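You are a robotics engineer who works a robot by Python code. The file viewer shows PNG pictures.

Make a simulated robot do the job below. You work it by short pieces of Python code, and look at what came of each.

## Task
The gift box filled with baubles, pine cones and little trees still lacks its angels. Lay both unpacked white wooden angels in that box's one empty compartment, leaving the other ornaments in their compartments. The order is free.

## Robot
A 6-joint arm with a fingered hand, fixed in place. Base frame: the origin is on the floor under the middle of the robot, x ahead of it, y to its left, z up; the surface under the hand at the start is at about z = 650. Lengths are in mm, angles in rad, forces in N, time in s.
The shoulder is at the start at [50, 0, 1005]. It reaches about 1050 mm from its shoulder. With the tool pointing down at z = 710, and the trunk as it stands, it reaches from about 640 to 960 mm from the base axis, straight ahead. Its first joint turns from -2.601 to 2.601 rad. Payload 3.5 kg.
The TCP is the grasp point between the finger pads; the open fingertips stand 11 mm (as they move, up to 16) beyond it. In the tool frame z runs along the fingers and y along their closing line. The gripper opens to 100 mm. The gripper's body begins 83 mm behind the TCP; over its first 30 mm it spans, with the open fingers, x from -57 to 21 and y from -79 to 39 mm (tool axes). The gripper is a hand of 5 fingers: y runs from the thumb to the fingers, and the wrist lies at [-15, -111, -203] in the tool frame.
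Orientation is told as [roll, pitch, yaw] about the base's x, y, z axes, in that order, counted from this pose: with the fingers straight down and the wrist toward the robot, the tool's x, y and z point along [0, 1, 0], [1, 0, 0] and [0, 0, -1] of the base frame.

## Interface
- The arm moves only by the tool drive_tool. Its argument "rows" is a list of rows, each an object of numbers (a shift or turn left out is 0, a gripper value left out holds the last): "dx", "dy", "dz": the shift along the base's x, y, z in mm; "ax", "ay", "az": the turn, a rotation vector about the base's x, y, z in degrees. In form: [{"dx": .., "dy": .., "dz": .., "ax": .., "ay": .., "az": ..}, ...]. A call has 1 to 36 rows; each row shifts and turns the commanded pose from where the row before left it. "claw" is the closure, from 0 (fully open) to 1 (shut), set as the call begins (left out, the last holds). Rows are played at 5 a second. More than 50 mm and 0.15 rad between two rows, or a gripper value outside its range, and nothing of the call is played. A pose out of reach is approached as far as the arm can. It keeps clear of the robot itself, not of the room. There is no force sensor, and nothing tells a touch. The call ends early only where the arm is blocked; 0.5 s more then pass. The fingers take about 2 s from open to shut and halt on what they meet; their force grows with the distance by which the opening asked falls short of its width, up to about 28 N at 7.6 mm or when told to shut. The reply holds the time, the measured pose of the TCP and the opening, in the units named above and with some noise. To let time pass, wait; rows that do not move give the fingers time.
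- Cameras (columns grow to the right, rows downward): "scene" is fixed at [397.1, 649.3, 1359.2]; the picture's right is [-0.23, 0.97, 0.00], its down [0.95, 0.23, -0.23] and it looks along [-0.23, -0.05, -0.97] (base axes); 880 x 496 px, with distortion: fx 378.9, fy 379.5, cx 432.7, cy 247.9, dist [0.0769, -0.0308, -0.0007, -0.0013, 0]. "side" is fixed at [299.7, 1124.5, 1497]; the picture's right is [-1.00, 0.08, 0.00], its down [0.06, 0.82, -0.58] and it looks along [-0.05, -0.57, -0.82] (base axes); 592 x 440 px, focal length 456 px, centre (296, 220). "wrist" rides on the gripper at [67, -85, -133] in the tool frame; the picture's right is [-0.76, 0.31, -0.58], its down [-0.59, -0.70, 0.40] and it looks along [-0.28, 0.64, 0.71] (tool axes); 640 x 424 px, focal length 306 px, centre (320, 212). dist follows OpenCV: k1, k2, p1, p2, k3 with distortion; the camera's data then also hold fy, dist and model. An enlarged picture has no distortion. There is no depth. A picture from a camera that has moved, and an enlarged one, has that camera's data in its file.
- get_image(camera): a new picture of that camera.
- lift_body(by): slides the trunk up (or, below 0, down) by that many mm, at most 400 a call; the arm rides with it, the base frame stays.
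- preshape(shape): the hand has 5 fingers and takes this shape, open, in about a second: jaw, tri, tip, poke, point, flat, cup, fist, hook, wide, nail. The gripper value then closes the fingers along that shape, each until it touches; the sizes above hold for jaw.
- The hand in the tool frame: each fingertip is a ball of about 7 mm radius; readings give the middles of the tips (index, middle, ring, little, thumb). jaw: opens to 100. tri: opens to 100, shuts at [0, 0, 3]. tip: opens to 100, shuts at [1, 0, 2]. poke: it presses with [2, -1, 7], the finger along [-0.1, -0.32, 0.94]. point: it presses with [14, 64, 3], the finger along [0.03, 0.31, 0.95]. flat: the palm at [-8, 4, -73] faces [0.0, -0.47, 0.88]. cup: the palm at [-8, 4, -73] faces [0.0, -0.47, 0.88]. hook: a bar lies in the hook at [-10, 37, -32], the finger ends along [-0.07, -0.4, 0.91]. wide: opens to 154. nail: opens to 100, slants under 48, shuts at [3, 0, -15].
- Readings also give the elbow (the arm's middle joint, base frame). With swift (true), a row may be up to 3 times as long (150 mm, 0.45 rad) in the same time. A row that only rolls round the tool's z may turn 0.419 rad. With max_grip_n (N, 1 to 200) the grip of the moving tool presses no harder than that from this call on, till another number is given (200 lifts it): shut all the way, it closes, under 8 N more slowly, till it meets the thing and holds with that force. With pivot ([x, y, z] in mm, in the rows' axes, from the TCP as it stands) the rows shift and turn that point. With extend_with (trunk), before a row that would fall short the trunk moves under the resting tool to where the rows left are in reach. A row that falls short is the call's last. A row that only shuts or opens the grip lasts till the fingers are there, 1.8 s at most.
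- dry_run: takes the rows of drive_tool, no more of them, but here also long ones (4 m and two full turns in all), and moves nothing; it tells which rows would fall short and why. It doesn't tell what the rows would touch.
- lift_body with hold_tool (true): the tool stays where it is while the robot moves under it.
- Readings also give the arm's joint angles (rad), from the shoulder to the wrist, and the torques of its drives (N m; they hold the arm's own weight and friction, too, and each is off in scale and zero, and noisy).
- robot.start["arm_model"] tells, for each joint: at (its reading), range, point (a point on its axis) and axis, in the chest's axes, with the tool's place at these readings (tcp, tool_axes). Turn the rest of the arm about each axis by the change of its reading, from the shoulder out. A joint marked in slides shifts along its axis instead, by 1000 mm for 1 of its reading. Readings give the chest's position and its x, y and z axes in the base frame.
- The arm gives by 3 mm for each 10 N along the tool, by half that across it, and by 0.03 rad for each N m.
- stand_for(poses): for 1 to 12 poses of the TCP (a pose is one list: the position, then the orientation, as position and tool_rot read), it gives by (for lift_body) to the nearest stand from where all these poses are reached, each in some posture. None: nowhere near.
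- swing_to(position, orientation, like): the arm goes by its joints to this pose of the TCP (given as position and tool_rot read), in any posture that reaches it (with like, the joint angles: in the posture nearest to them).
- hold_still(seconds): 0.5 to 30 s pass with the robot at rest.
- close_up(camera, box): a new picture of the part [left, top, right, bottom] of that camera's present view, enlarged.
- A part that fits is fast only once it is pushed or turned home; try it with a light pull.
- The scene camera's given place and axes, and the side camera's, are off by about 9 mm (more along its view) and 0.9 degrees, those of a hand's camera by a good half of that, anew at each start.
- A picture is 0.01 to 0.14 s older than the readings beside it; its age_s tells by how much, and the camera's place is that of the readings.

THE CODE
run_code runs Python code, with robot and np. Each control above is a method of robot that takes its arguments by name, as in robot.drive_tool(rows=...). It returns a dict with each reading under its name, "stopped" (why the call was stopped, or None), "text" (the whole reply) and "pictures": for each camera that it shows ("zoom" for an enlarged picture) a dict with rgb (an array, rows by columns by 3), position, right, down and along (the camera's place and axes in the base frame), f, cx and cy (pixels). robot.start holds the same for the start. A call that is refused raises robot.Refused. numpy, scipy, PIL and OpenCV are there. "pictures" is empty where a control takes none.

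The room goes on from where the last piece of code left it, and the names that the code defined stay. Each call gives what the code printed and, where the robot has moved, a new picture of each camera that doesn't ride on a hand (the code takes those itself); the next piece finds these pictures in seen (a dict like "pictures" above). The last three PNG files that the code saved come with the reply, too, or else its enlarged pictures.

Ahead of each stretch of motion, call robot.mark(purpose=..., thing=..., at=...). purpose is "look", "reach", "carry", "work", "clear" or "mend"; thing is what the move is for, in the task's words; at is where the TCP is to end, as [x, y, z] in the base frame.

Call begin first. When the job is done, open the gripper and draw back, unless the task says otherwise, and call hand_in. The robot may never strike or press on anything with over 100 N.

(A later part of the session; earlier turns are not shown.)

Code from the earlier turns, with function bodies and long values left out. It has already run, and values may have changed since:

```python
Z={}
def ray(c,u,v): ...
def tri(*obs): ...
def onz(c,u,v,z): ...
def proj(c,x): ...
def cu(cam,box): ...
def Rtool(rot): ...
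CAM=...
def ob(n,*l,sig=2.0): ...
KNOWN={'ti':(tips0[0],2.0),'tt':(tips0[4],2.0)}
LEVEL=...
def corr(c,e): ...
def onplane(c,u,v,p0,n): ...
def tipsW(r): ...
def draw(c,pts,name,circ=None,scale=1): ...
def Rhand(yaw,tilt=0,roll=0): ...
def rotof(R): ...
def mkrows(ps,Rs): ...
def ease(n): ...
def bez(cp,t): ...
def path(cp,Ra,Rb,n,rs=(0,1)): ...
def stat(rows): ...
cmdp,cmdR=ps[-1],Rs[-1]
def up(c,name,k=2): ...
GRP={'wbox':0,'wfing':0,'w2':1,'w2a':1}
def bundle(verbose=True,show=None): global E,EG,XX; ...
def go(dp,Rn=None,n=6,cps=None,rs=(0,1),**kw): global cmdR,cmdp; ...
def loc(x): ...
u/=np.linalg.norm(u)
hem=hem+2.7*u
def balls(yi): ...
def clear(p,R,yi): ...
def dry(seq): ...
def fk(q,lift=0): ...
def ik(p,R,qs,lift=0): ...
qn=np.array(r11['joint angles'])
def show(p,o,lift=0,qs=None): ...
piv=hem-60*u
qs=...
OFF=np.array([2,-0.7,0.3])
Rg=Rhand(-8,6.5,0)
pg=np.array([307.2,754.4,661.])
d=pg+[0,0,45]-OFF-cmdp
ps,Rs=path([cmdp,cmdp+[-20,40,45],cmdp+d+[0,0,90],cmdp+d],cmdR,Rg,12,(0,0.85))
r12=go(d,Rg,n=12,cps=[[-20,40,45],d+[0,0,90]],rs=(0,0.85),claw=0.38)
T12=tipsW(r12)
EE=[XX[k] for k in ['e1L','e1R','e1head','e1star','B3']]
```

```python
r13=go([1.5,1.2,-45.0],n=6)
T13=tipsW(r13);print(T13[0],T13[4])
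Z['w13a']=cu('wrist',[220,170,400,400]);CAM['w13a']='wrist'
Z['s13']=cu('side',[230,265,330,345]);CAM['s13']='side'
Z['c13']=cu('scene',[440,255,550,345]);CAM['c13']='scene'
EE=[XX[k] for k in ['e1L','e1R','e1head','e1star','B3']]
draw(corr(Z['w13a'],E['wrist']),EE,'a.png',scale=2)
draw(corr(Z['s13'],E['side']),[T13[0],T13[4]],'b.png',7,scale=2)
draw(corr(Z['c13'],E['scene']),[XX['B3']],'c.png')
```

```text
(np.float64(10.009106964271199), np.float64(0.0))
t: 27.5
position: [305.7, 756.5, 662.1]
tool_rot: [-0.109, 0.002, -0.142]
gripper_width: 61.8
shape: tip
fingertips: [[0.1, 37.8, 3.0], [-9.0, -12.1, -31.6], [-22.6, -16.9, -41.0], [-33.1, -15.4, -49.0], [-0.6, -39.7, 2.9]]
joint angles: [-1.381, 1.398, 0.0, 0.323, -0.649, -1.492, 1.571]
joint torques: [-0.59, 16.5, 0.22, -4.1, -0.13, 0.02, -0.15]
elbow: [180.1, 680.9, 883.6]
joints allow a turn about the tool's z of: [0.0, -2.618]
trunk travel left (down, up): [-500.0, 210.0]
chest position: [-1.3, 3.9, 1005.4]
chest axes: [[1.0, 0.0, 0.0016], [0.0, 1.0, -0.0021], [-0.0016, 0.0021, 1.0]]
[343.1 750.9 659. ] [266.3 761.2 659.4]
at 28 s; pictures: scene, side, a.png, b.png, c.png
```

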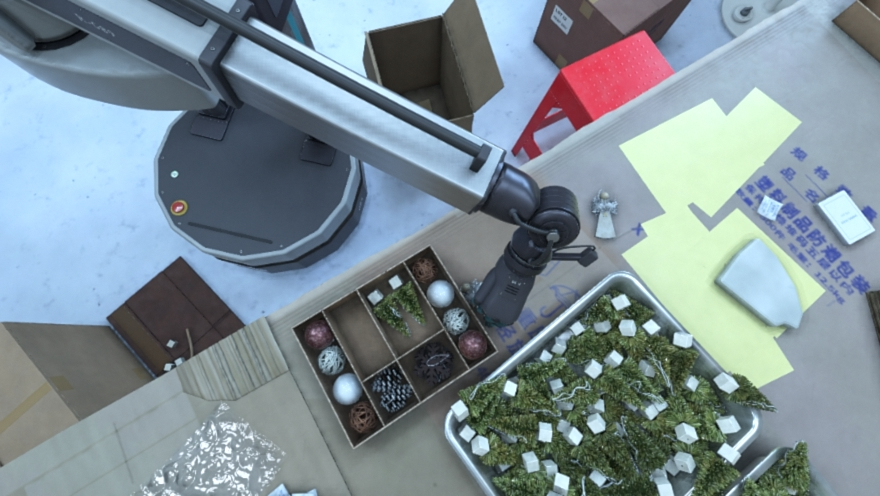

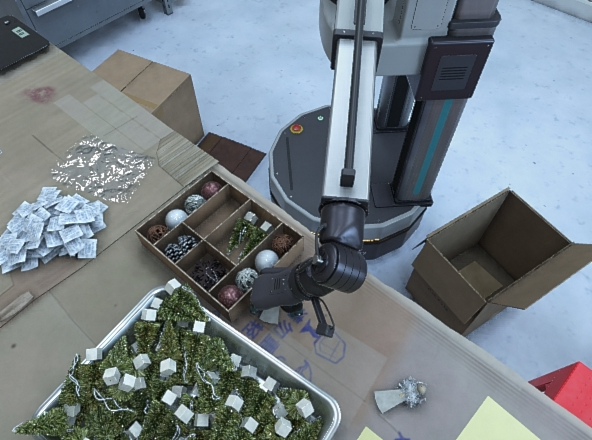

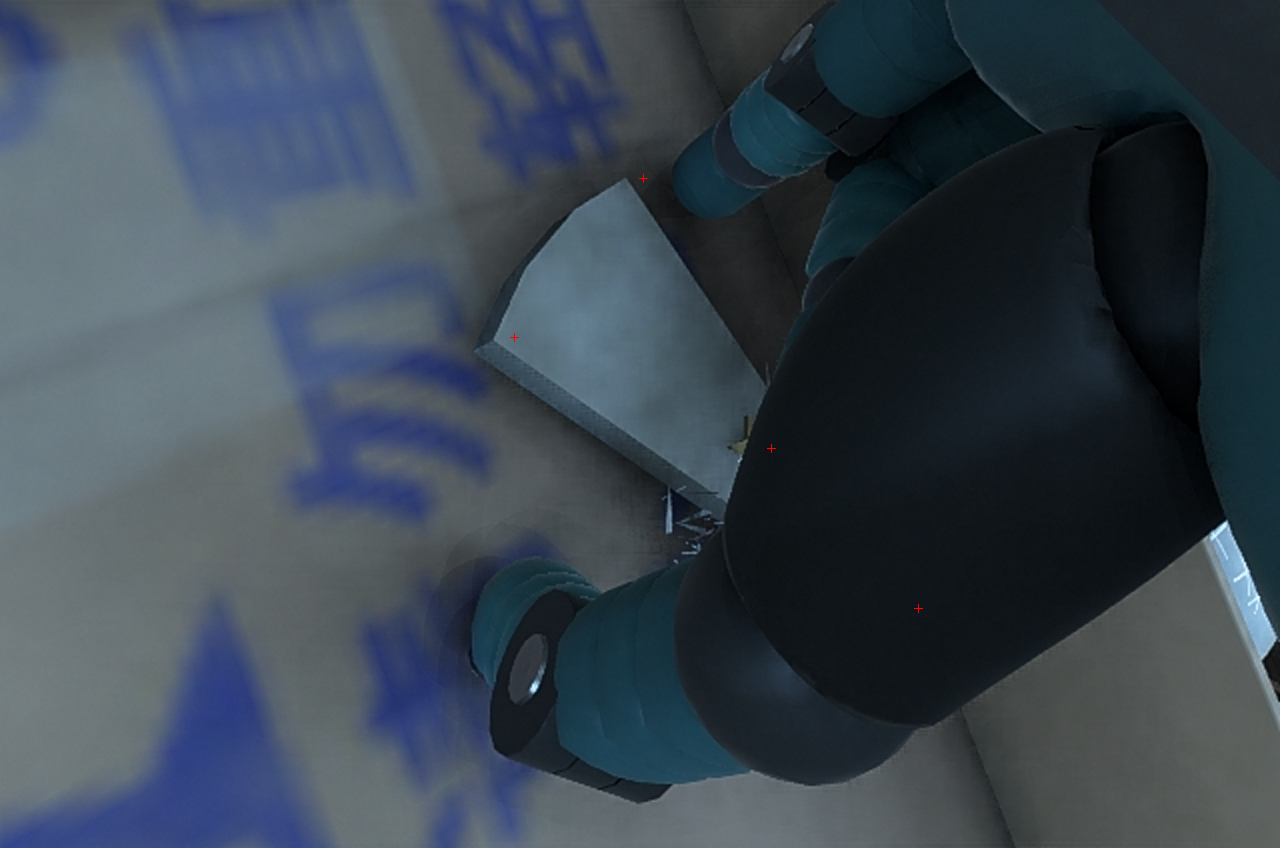

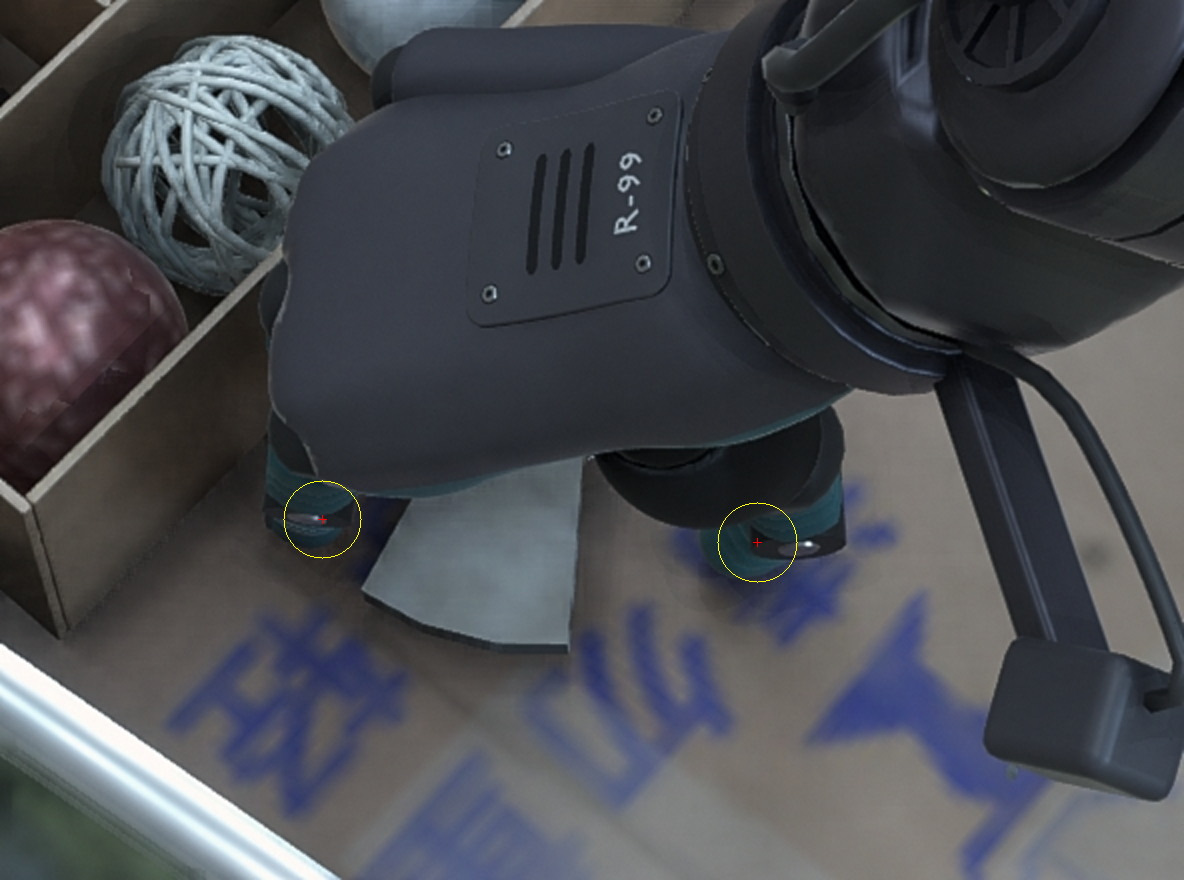

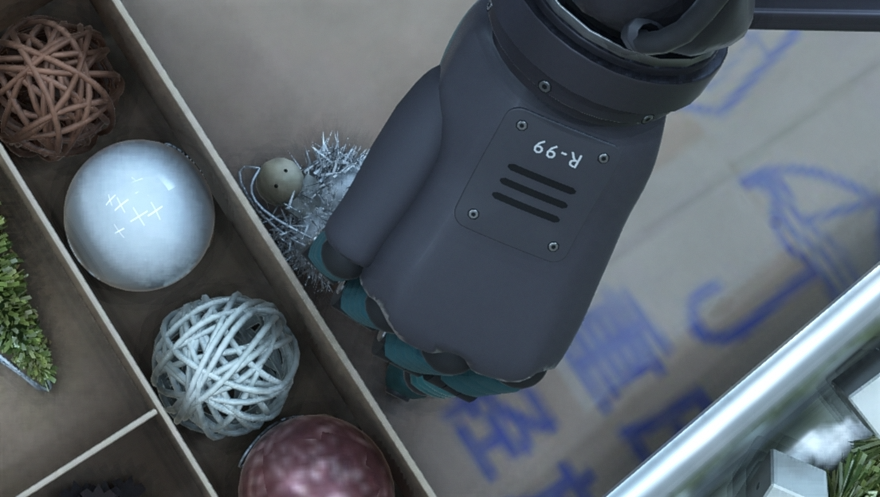

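```python
r=go([0,0,1.0],Rhand(-8,6.5,3),n=1)
r14=robot.drive_tool(rows=[{}],claw=1,max_grip_n=4);print(r14['text'])
T14=tipsW(r14);print(T14[0],T14[4])
Z['w14a']=cu('wrist',[250,200,370,340]);CAM['w14a']='wrist'
Z['s14']=cu('side',[230,265,330,345]);CAM['s14']='side'
Z['c14']=cu('scene',[440,255,550,345]);CAM['c14']='scene'
draw(corr(Z['w14a'],E['wrist']),[T14[0],T14[4]],'a.png',7,scale=2)
draw(corr(Z['s14'],E['side']),[T14[0],T14[4]],'b.png',7,scale=2)
draw(corr(Z['c14'],E['scene']),[XX['B3']],'c.png')
```

```text
(np.float64(1.0), np.float64(3.0))
t: 28.0
position: [305.6, 756.5, 661.6]
tool_rot: [-0.111, 0.05, -0.143]
gripper_width: 61.6
shape: tip
fingertips: [[0.1, 37.8, 3.0], [-9.0, -12.1, -31.6], [-22.6, -16.9, -41.0], [-33.1, -15.4, -49.0], [-0.6, -39.7, 2.9]]
joint angles: [-1.368, 1.405, 0.0, 0.323, -0.6, -1.487, 1.55]
joint torques: [-1.47, 19.76, -0.68, -3.78, -0.26, 0.03, -0.18]
elbow: [185.7, 675.9, 887.0]
joints allow a turn about the tool's z of: [0.0, -2.443]
trunk travel left (down, up): [-500.0, 210.0]
chest position: [-1.1, 3.9, 1005.3]
chest axes: [[1.0, 0.0, 0.0014], [0.0, 1.0, -0.0022], [-0.0014, 0.0022, 1.0]]
t: 30.7
position: [305.6, 756.4, 661.9]
tool_rot: [-0.111, 0.048, -0.143]
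gripper_width: 24.4
shape: tip
fingertips: [[-0.1, 19.0, 3.7], [-9.5, -14.2, -36.6], [-23.0, -18.0, -44.9], [-33.2, -16.6, -52.2], [-0.5, -21.3, 2.6]]
joint angles: [-1.368, 1.405, 0.0, 0.323, -0.602, -1.487, 1.55]
joint torques: [-1.23, 20.41, -0.55, -4.12, 0.05, 0.03, -0.1]
elbow: [188.7, 678.0, 888.5]
joints allow a turn about the tool's z of: [0.0, -2.443]
trunk travel left (down, up): [-500.0, 210.0]
chest position: [-1.2, 3.9, 1005.3]
chest axes: [[1.0, 0.0, 0.0015], [0.0, 1.0, -0.0022], [-0.0015, 0.0022, 1.0]]
[324.1 753.2 657.3] [284.3 758.7 660.4]
at 31 s; pictures: scene, side, a.png, b.png, c.png
```

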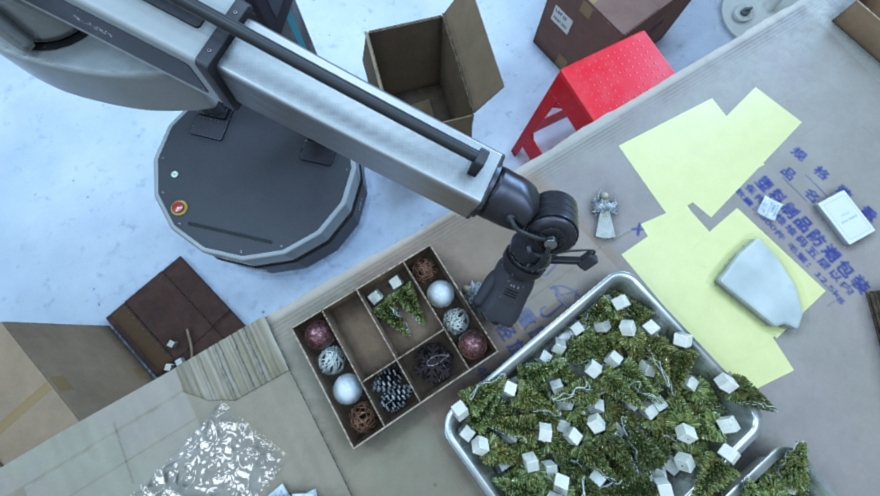

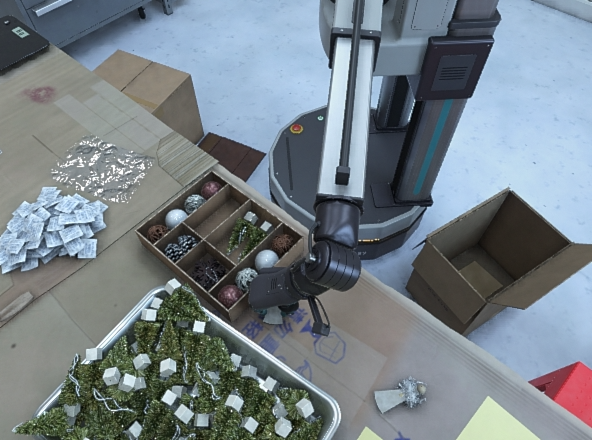

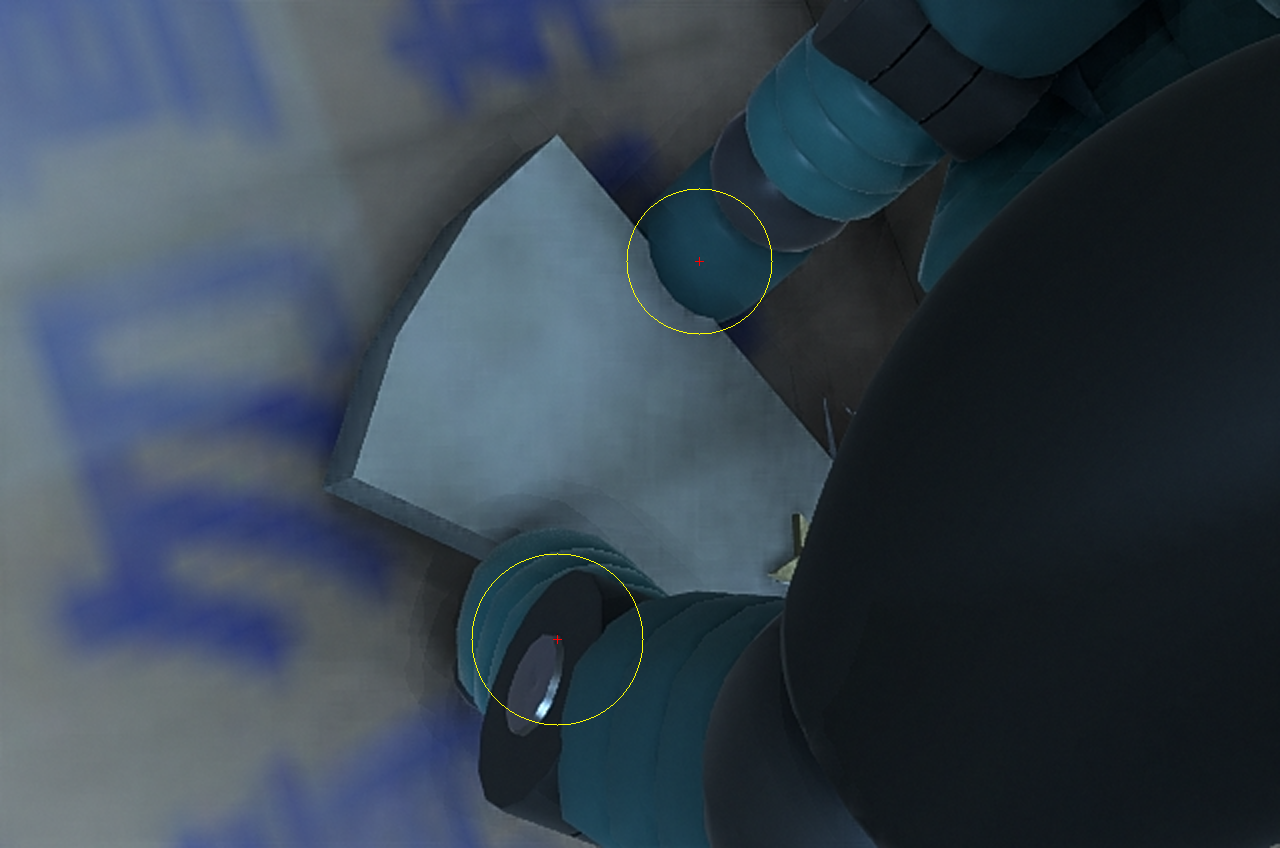

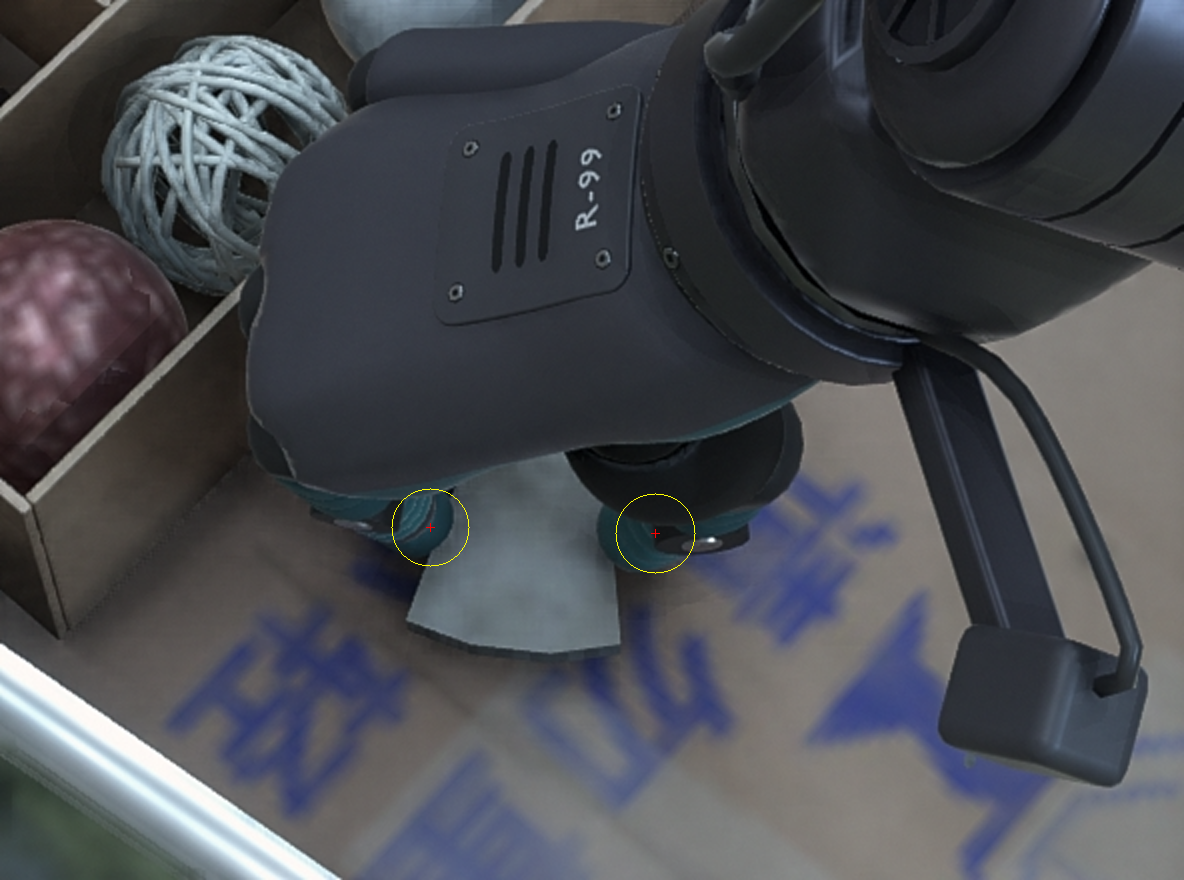

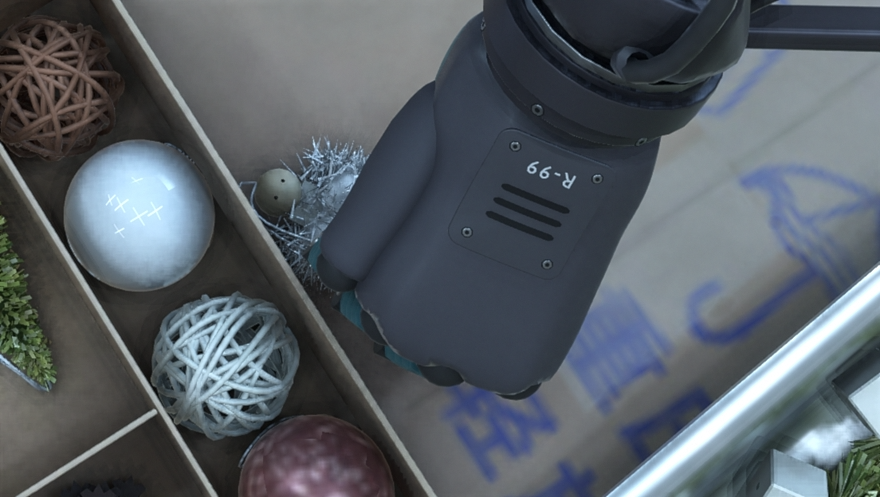

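```python
robot.mark(purpose='carry',thing='first white wooden angel',at=[420,537,714])
r15=go([-3,1,32],n=6)
T15=tipsW(r15);print(T15[0],T15[4])
Z['w15a']=cu('wrist',[250,200,370,340]);CAM['w15a']='wrist'
Z['s15']=cu('side',[230,265,330,345]);CAM['s15']='side'
Z['c15']=cu('scene',[440,255,550,345]);CAM['c15']='scene'
draw(corr(Z['w15a'],E['wrist']),[T15[0],T15[4]],'a.png',7,scale=2)
draw(corr(Z['s15'],E['side']),[T15[0],T15[4]],'b.png',7,scale=2)
draw(corr(Z['c15'],E['scene']),[XX['B3']],'c.png')
```

```text
(np.float64(7.14574897369488), np.float64(0.0))
t: 32.2
position: [303.8, 755.5, 692.8]
tool_rot: [-0.11, 0.05, -0.144]
gripper_width: 17.1
shape: tip
fingertips: [[0.9, 14.2, 2.5], [-7.6, -14.6, -43.0], [-22.7, -18.2, -51.1], [-32.1, -17.4, -58.6], [0.4, -18.9, 2.5]]
joint angles: [-1.372, 1.443, 0.0, 0.318, -0.599, -1.522, 1.531]
joint torques: [-0.91, 21.35, -0.09, -3.33, -0.58, -0.07, -0.09]
elbow: [189.7, 680.8, 919.6]
joints allow a turn about the tool's z of: [0.0, -2.618]
trunk travel left (down, up): [-500.0, 210.0]
chest position: [-1.2, 4.1, 1005.3]
chest axes: [[1.0, 0.0, 0.0015], [0.0, 1.0, -0.0024], [-0.0015, 0.0024, 1.0]]
[317.8 754.1 689.5] [285.  758.3 691.2]
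at 32 s; pictures: scene, side, a.png, b.png, c.png
```

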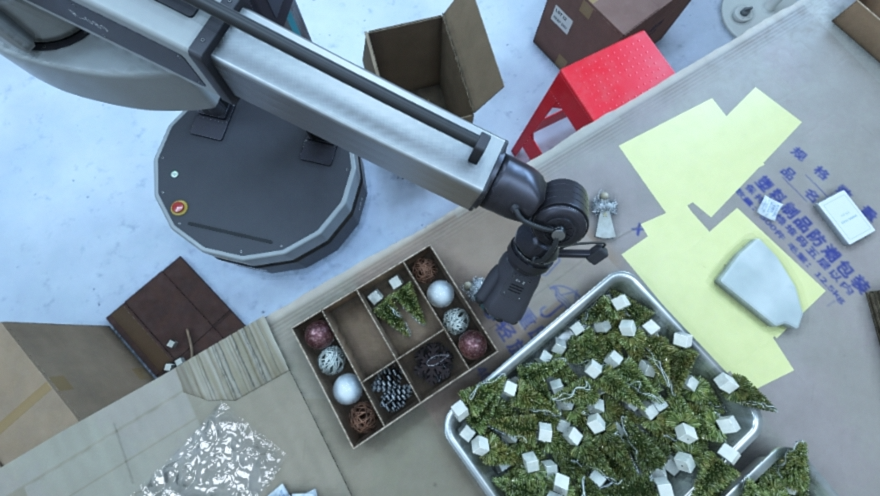

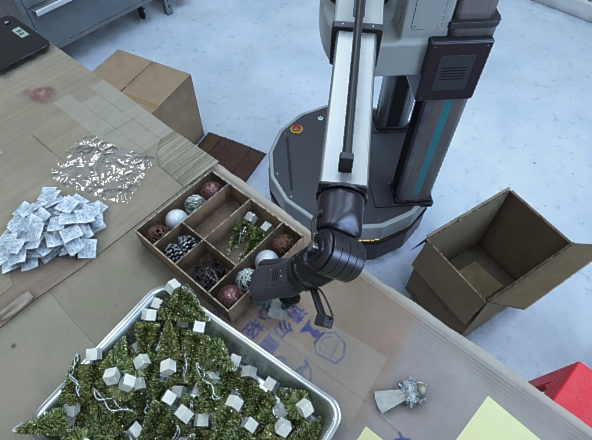

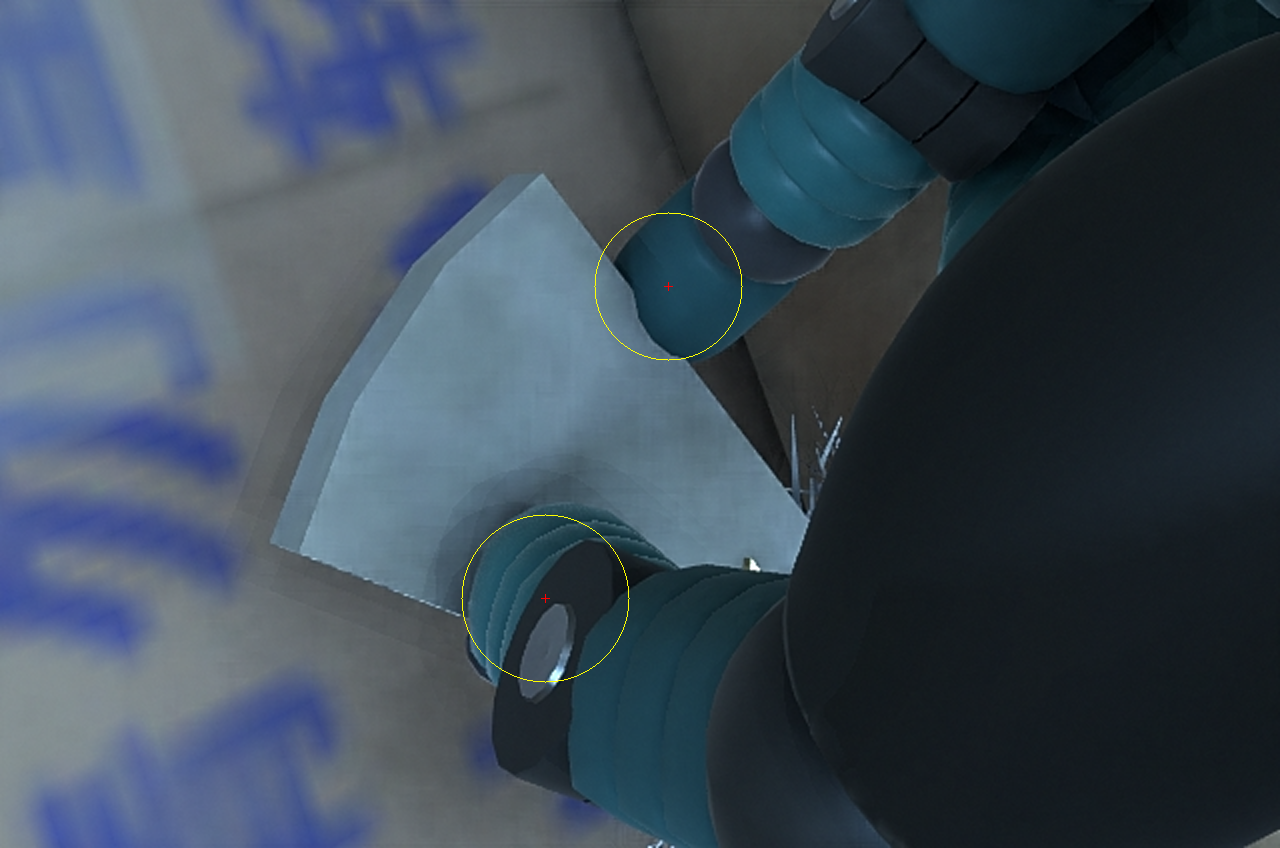

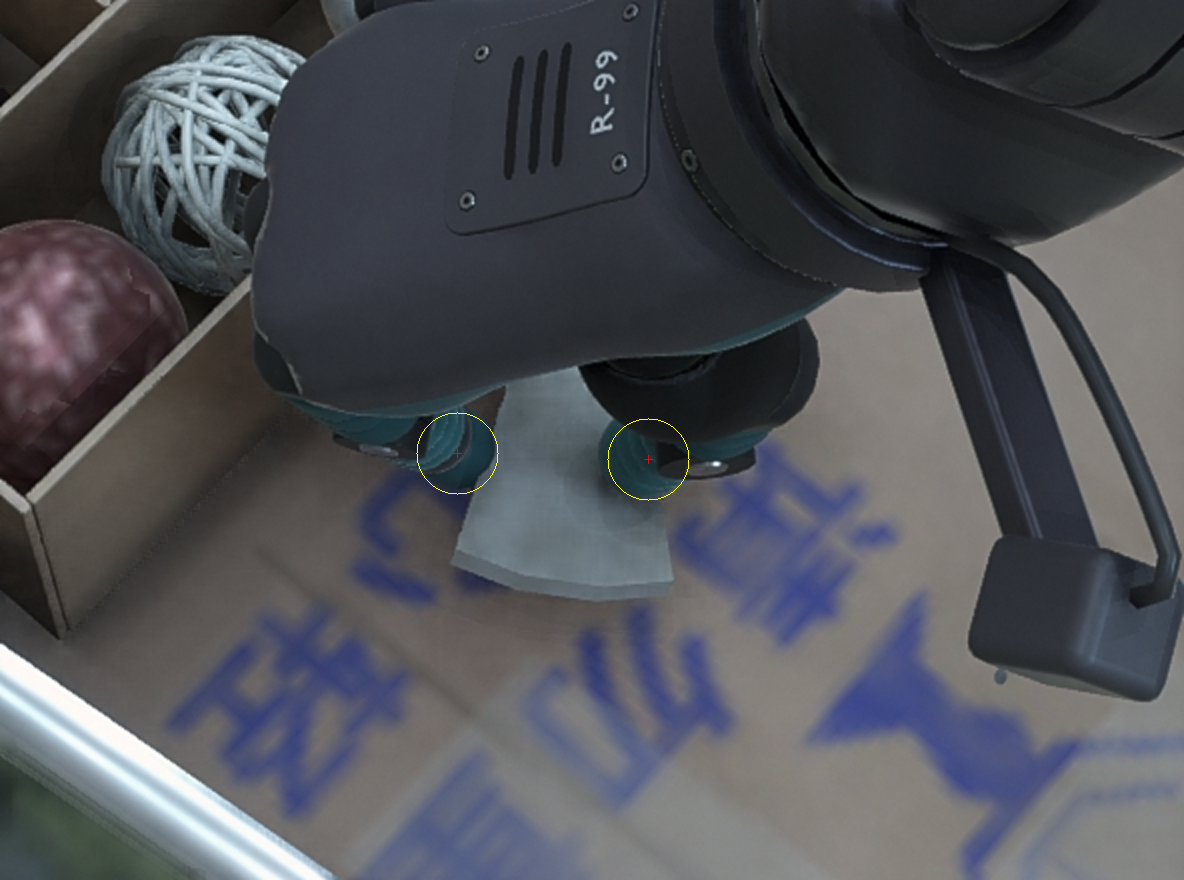

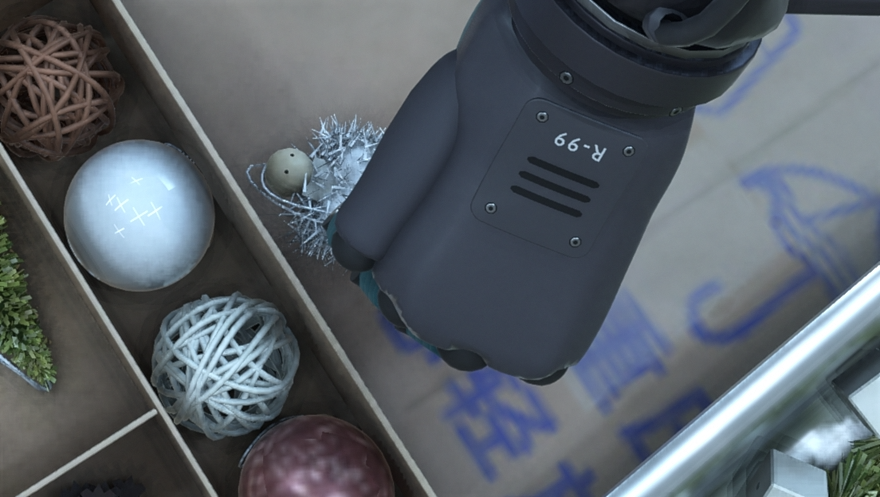

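```python
Z['w16a']=cu('wrist',[250,200,370,340]);CAM['w16a']='wrist'
Z['s16']=cu('side',[230,265,330,345]);CAM['s16']='side'
Z['c16']=cu('scene',[440,255,550,345]);CAM['c16']='scene'
draw(corr(Z['w16a'],E['wrist']),[],'a.png',7,scale=2)
draw(corr(Z['s16'],E['side']),[],'b.png',7,scale=2)
draw(corr(Z['c16'],E['scene']),[],'c.png')
```

```text
at 32 s; pictures: a.png, b.png, c.png
```

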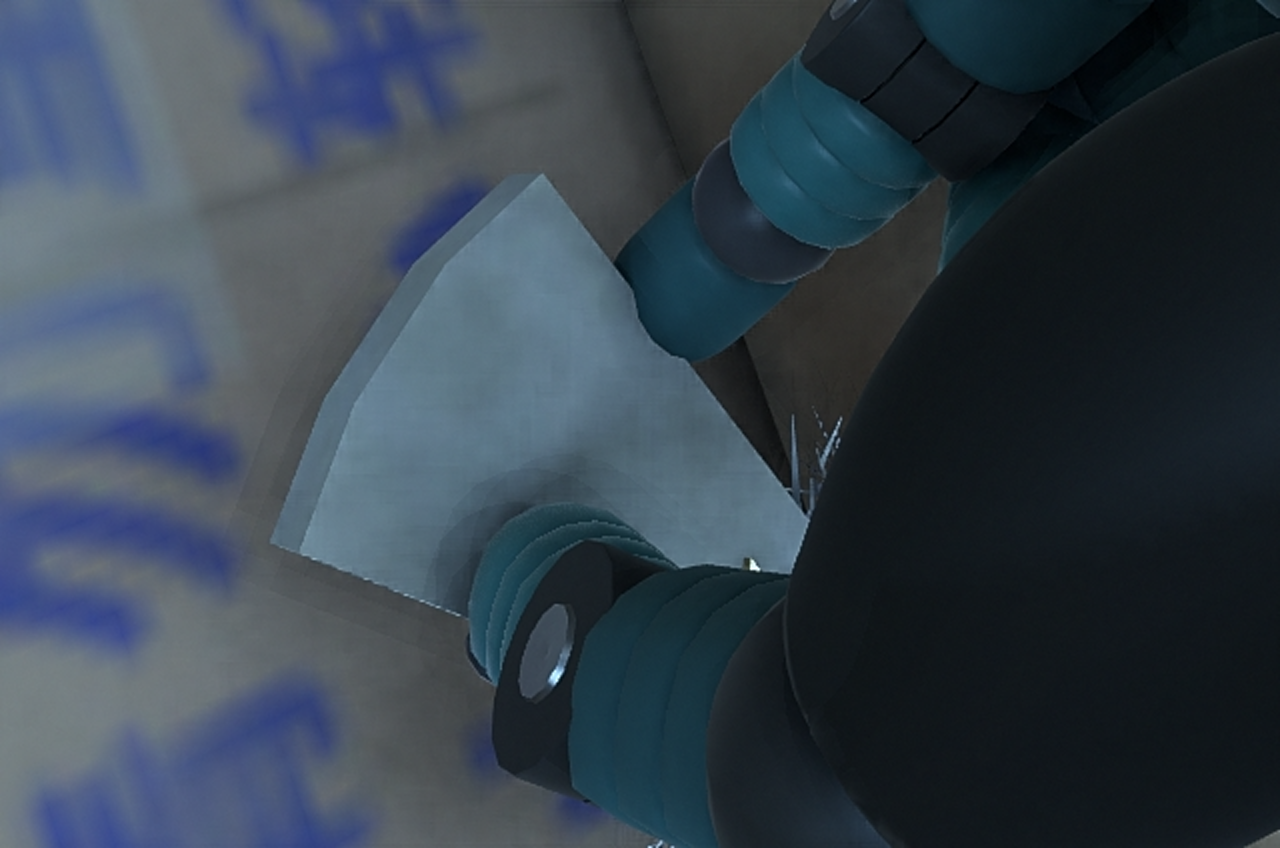

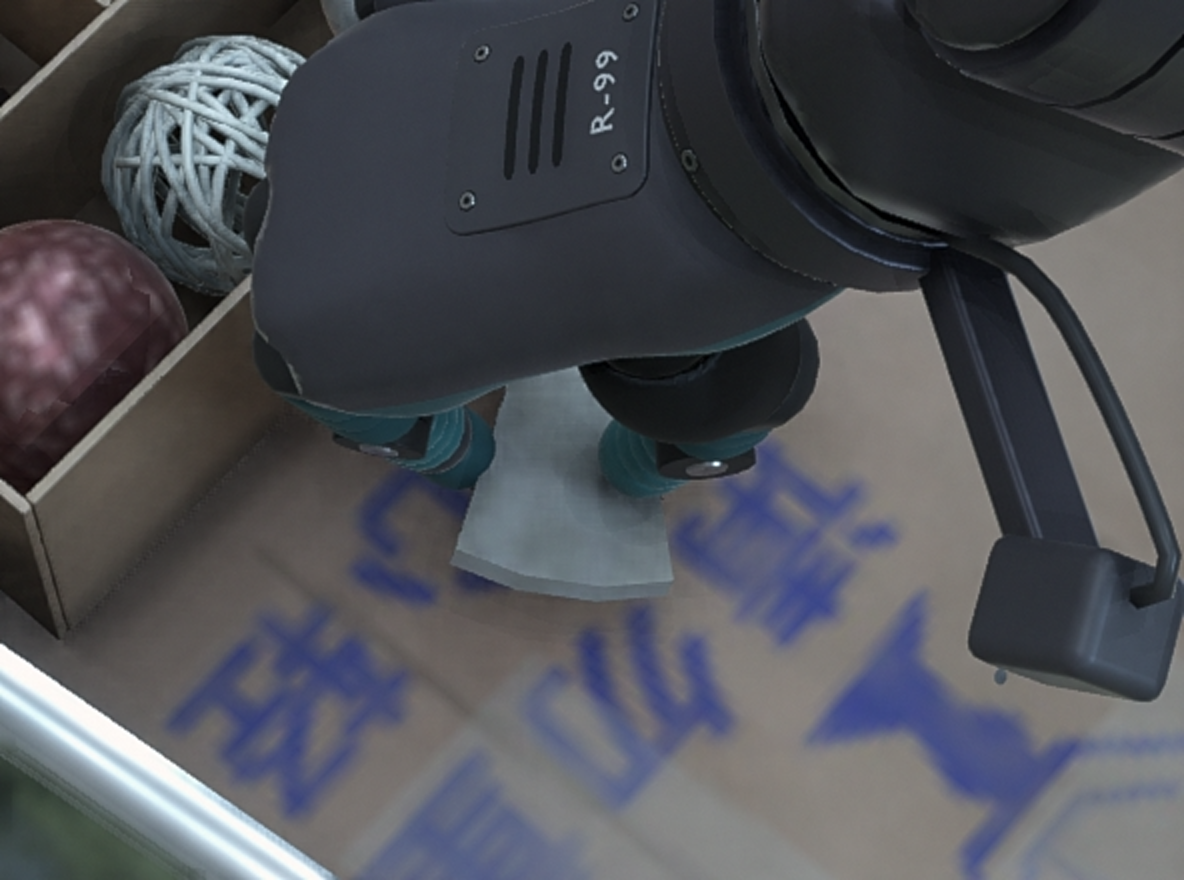

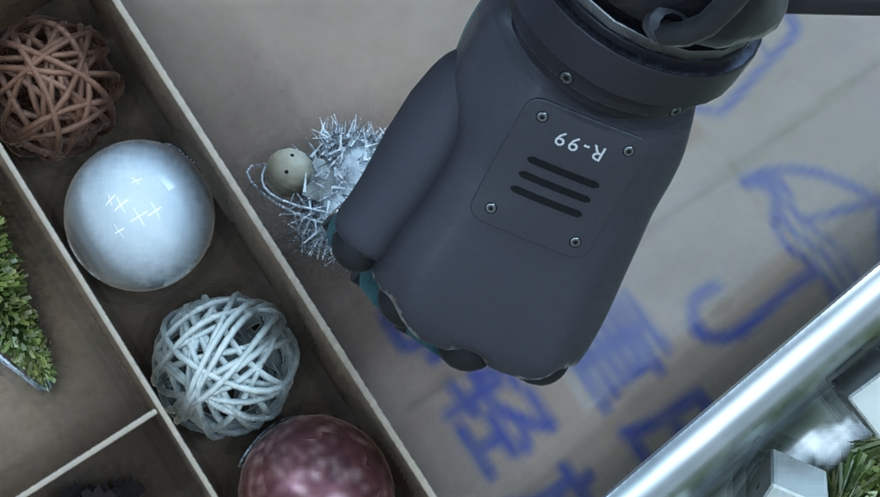

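```python
cw=corr(Z['w16a'],E['wrist']+EG[5]);cs=corr(Z['s16'],E['side']);cc=corr(Z['c16'],E['scene'])
p15=np.array(r15['position']);R15=Rtool(r15['tool_rot'])
Q={}
for n,(a_,b_) in {'hemR':((543,174),(457,548)),'hemL':((302,554),(672,581)),'hemRb':((510,176),(452,563)),'hemLb':((271,543),(671,594)),'itip':((685,292),(460,452)),'ttip':((555,590),(640,458))}.items():
    x,e=tri((cw,a_[0]/2,a_[1]/2),(cs,b_[0]/2,b_[1]/2));Q[n]=x;print(n,x,R15.T@(x-p15),e)
m=(Q['hemR']+Q['hemL'])/2
for z in (655,660,665,670,675,680,690): h=onz(cc,289,171,z);print(z,h,np.linalg.norm(h-m))
```

```text
hemR [318.3 771.9 692.3] [18.2 12.  -2.1] [0.8, 0.8]
hemL [282.1 775.4 680.6] [ 18.  -23.7  11.5] [0.9, 0.9]
hemRb [319.4 772.2 687. ] [19.2 13.4  3.1] [0.8, 0.8]
hemLb [282.4 777.1 678.3] [ 19.9 -23.5  13.6] [0.6, 0.6]
itip [316.8 753.4 691.1] [-0.1 13.3  1. ] [1.2, 1.2]
ttip [286.  756.8 690.4] [ -0.9 -17.6   3.4] [0.9, 0.9]
655 [286.6 697.5 655. ] 83.47424022686711
660 [287.4 697.2 660. ] 81.88538644561757
665 [288.1 696.9 665. ] 80.58439646638215
670 [288.9 696.6 670. ] 79.58538875297121
675 [289.7 696.3 675. ] 78.8998349851226
680 [290.4 696.  680. ] 78.53594417211238
690 [292.  695.4 690. ] 78.78704072040603
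at 32 s; pictures: none, as the robot has not moved
```

```python
robot.mark(purpose='mend',thing='first white wooden angel',at=[289,755,674])
r=go([-15,0,-19],Rhand(-8,4,0),n=4)
r17=robot.preshape(shape='nail');print(r17['text'])
Z['w17']=cu('wrist',[170,150,400,424]);CAM['w17']='wrist';GRP['w17']=6
Z['s17']=cu('side',[230,265,330,345]);CAM['s17']='side'
Z['c17']=cu('scene',[440,245,550,335]);CAM['c17']='scene'
draw(corr(Z['w17'],E['wrist']),[XX['dot']],'a.png',scale=2)
draw(corr(Z['s17'],E['side']),[],'b.png',7,scale=2)
draw(corr(Z['c17'],E['scene']),[XX['B3']],'c.png')
```

```text
(np.float64(7.7539446236456), np.float64(1.2508017332236494))
t: 33.4
position: [289.8, 756.9, 675.4]
tool_rot: [-0.068, 0.005, -0.14]
gripper_width: 17.1
shape: tip
fingertips: [[0.9, 14.2, 2.5], [-7.6, -14.6, -43.0], [-22.7, -18.2, -51.1], [-32.1, -17.4, -58.6], [0.4, -18.9, 2.5]]
joint angles: [-1.401, 1.414, 0.0, 0.311, -0.644, -1.482, 1.604]
joint torques: [-0.39, 21.28, -0.79, -4.87, -0.6, -0.06, -0.04]
elbow: [163.9, 669.4, 898.2]
joints allow a turn about the tool's z of: [0.175, -2.618]
trunk travel left (down, up): [-500.0, 210.0]
chest position: [-1.2, 4.1, 1005.3]
chest axes: [[1.0, 0.0, 0.0015], [0.0, 1.0, -0.0024], [-0.0015, 0.0024, 1.0]]
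t: 34.3
position: [289.9, 756.9, 675.4]
tool_rot: [-0.068, 0.005, -0.14]
gripper_width: 98.1
shape: nail
fingertips: [[0.8, 54.7, -0.2], [-8.2, -12.5, -34.1], [-23.0, -17.8, -44.0], [-33.3, -16.7, -51.2], [0.1, -55.3, 3.9]]
joint angles: [-1.401, 1.414, 0.0, 0.311, -0.644, -1.482, 1.602]
joint torques: [-1.3, 20.93, -0.1, -4.47, -0.56, -0.02, 0.0]
elbow: [163.9, 669.4, 898.2]
trunk travel left (down, up): [-500.0, 210.0]
chest position: [-1.2, 4.1, 1005.3]
chest axes: [[1.0, 0.0, 0.0015], [0.0, 1.0, -0.0024], [-0.0015, 0.0024, 1.0]]
at 34 s; pictures: scene, side, a.png, b.png, c.png
```

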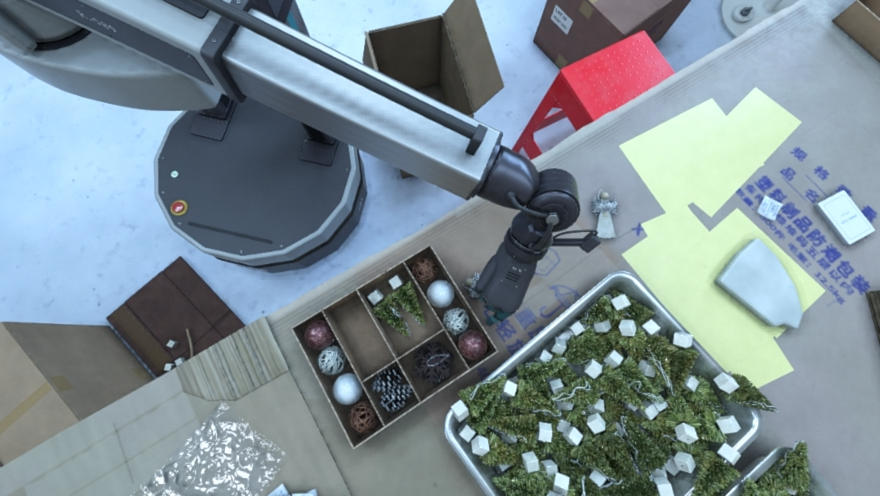

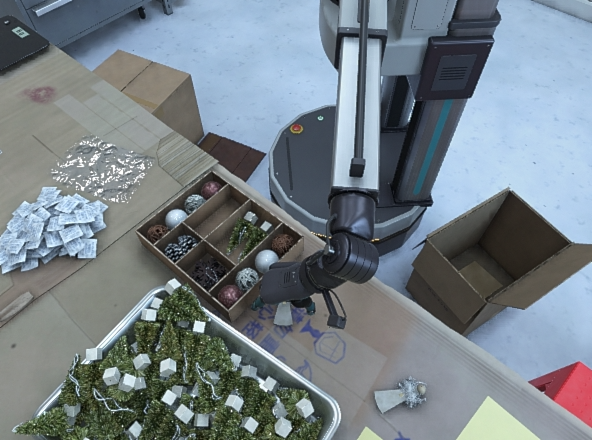

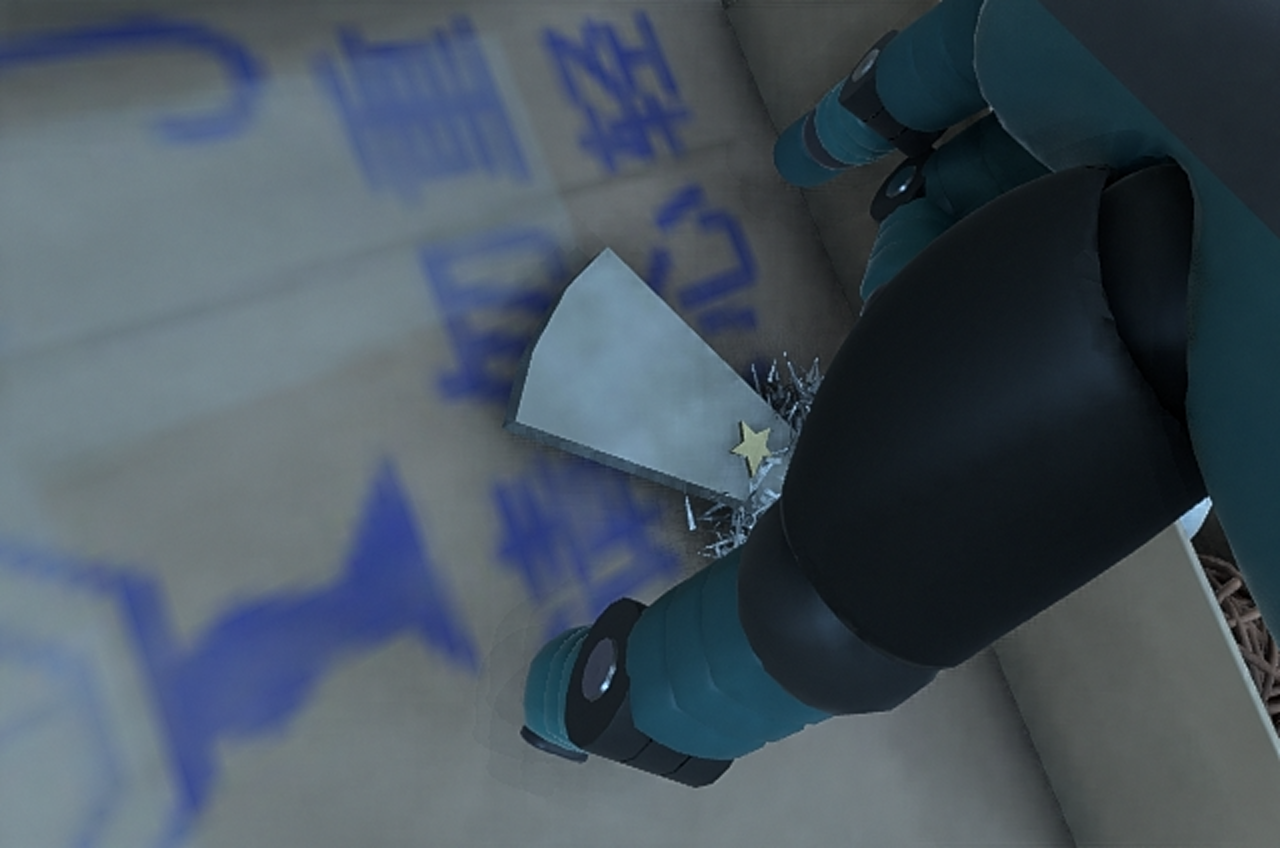

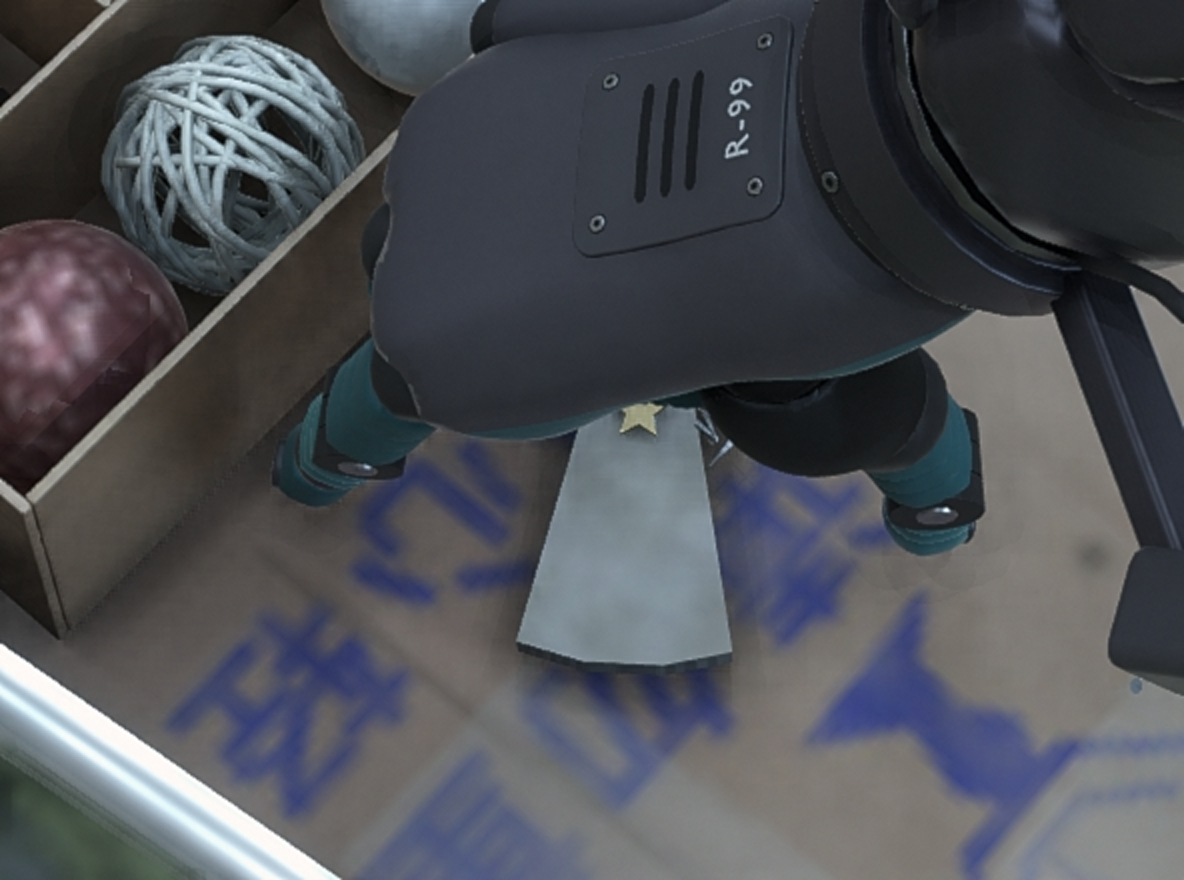

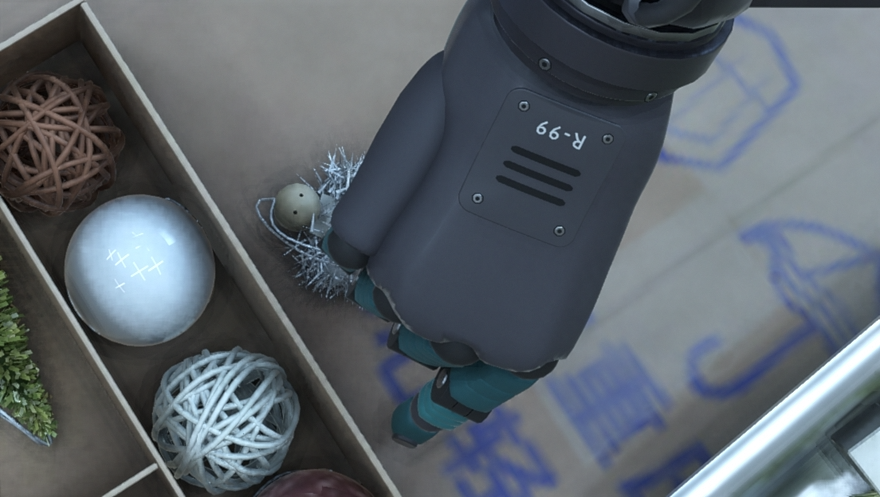

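```python
ob('f1L',('w17',516/2,422/2),('s17',731/2,653/2));ob('f1R',('w17',608/2,247/2),('s17',517/2,642/2))
ob('f1star',('w17',751/2,448/2),('s17',639/2,416/2));LEVEL[1]+=['f1L','f1R']
bundle(show='f')
hd=onz(corr(Z['c17'],E['scene']),298,206,661.7);print('head',hd)
hem=(XX['f1L']+XX['f1R'])/2;u=hem-hd;u[2]=0;print(np.linalg.norm(u));u/=np.linalg.norm(u);hem=hem+2.7*u
ang=np.degrees(np.arctan2(u[1],u[0]));print('hem',hem,'axis',ang)
for s_ in (25,30,35):
  for tau in (0,5,10):
    R=Rhand(ang-90,tau,0);c=hem-u*s_;c[2]=657
    p=c-R@np.array([1,-1,0]);o=clear(p,R,45);q,e=ik(p,R,np.array(r17['joint angles']))
    print(s_,tau,p,q[3].round(3),sorted(o.items(),key=lambda t:t[1])[:4])
print(cmdp,EG[6].round(4).tolist())
```

```text
cost 29.425274246411615
scene [ 4.7 -2.  -7.2] [-0.09, 0.25, 0.41]
side [ 4.2 -0.5  5.1] [-0.05, 0.09, -0.32]
wrist [3.2 4.5 4.3] [-0.34, -0.03, -0.24]
f1L [271.7 781.  656.8] [0.7 0.7 0.9] [('w17', [1.0, -1.0]), ('s17', [1.0, 1.0])]
f1R [309.4 776.1 656.9] [0.7 0.7 0.9] [('w17', [1.0, -0.0]), ('s17', [0.0, 0.0])]
f1star [285.6 735.5 659. ] [0.8 1.5 2.6] [('w17', [-0.0, -0.0]), ('s17', [0.0, -0.0])]
head [280.3 698.7 661.7]
80.45900077828364
hem [290.9 781.2 656.8] axis 82.65427841180554
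25 0 [288.6 755.3 657. ] 0.299 [('lPIP', 16.6), ('rPIP', 17.2), ('rprox', 19.2), ('itip', 21.8)]
25 5 [288.6 755.3 657.1] 0.316 [('rPIP', 19.2), ('lPIP', 19.2), ('itip', 21.6), ('rprox', 22.5)]
25 10 [288.6 755.3 657.2] 0.334 [('rPIP', 21.2), ('itip', 21.3), ('lPIP', 22.1), ('rprox', 25.8)]
30 0 [287.9 750.4 657. ] 0.294 [('lPIP', 13.5), ('rPIP', 14.2), ('rprox', 16.1), ('itip', 18.7)]
30 5 [287.9 750.4 657.1] 0.312 [('rPIP', 16.1), ('lPIP', 16.1), ('itip', 18.5), ('rprox', 19.5)]
30 10 [287.9 750.4 657.2] 0.329 [('rPIP', 18.1), ('itip', 18.3), ('lPIP', 19.0), ('rprox', 22.8)]
35 0 [287.3 745.4 657. ] 0.289 [('lPIP', 10.5), ('rPIP', 11.1), ('rprox', 13.1), ('itip', 15.7)]
35 5 [287.3 745.4 657.1] 0.307 [('rPIP', 13.0), ('lPIP', 13.0), ('itip', 15.4), ('rprox', 16.5)]
35 10 [287.3 745.4 657.2] 0.324 [('rPIP', 15.1), ('itip', 15.2), ('lPIP', 16.0), ('mPIP', 19.8)]
[288.7 757.3 674.7] [0.4982, -0.3455, 0.1806, 0.0007, 0.001, -0.0]
at 34 s; pictures: none, as the robot has not moved
```

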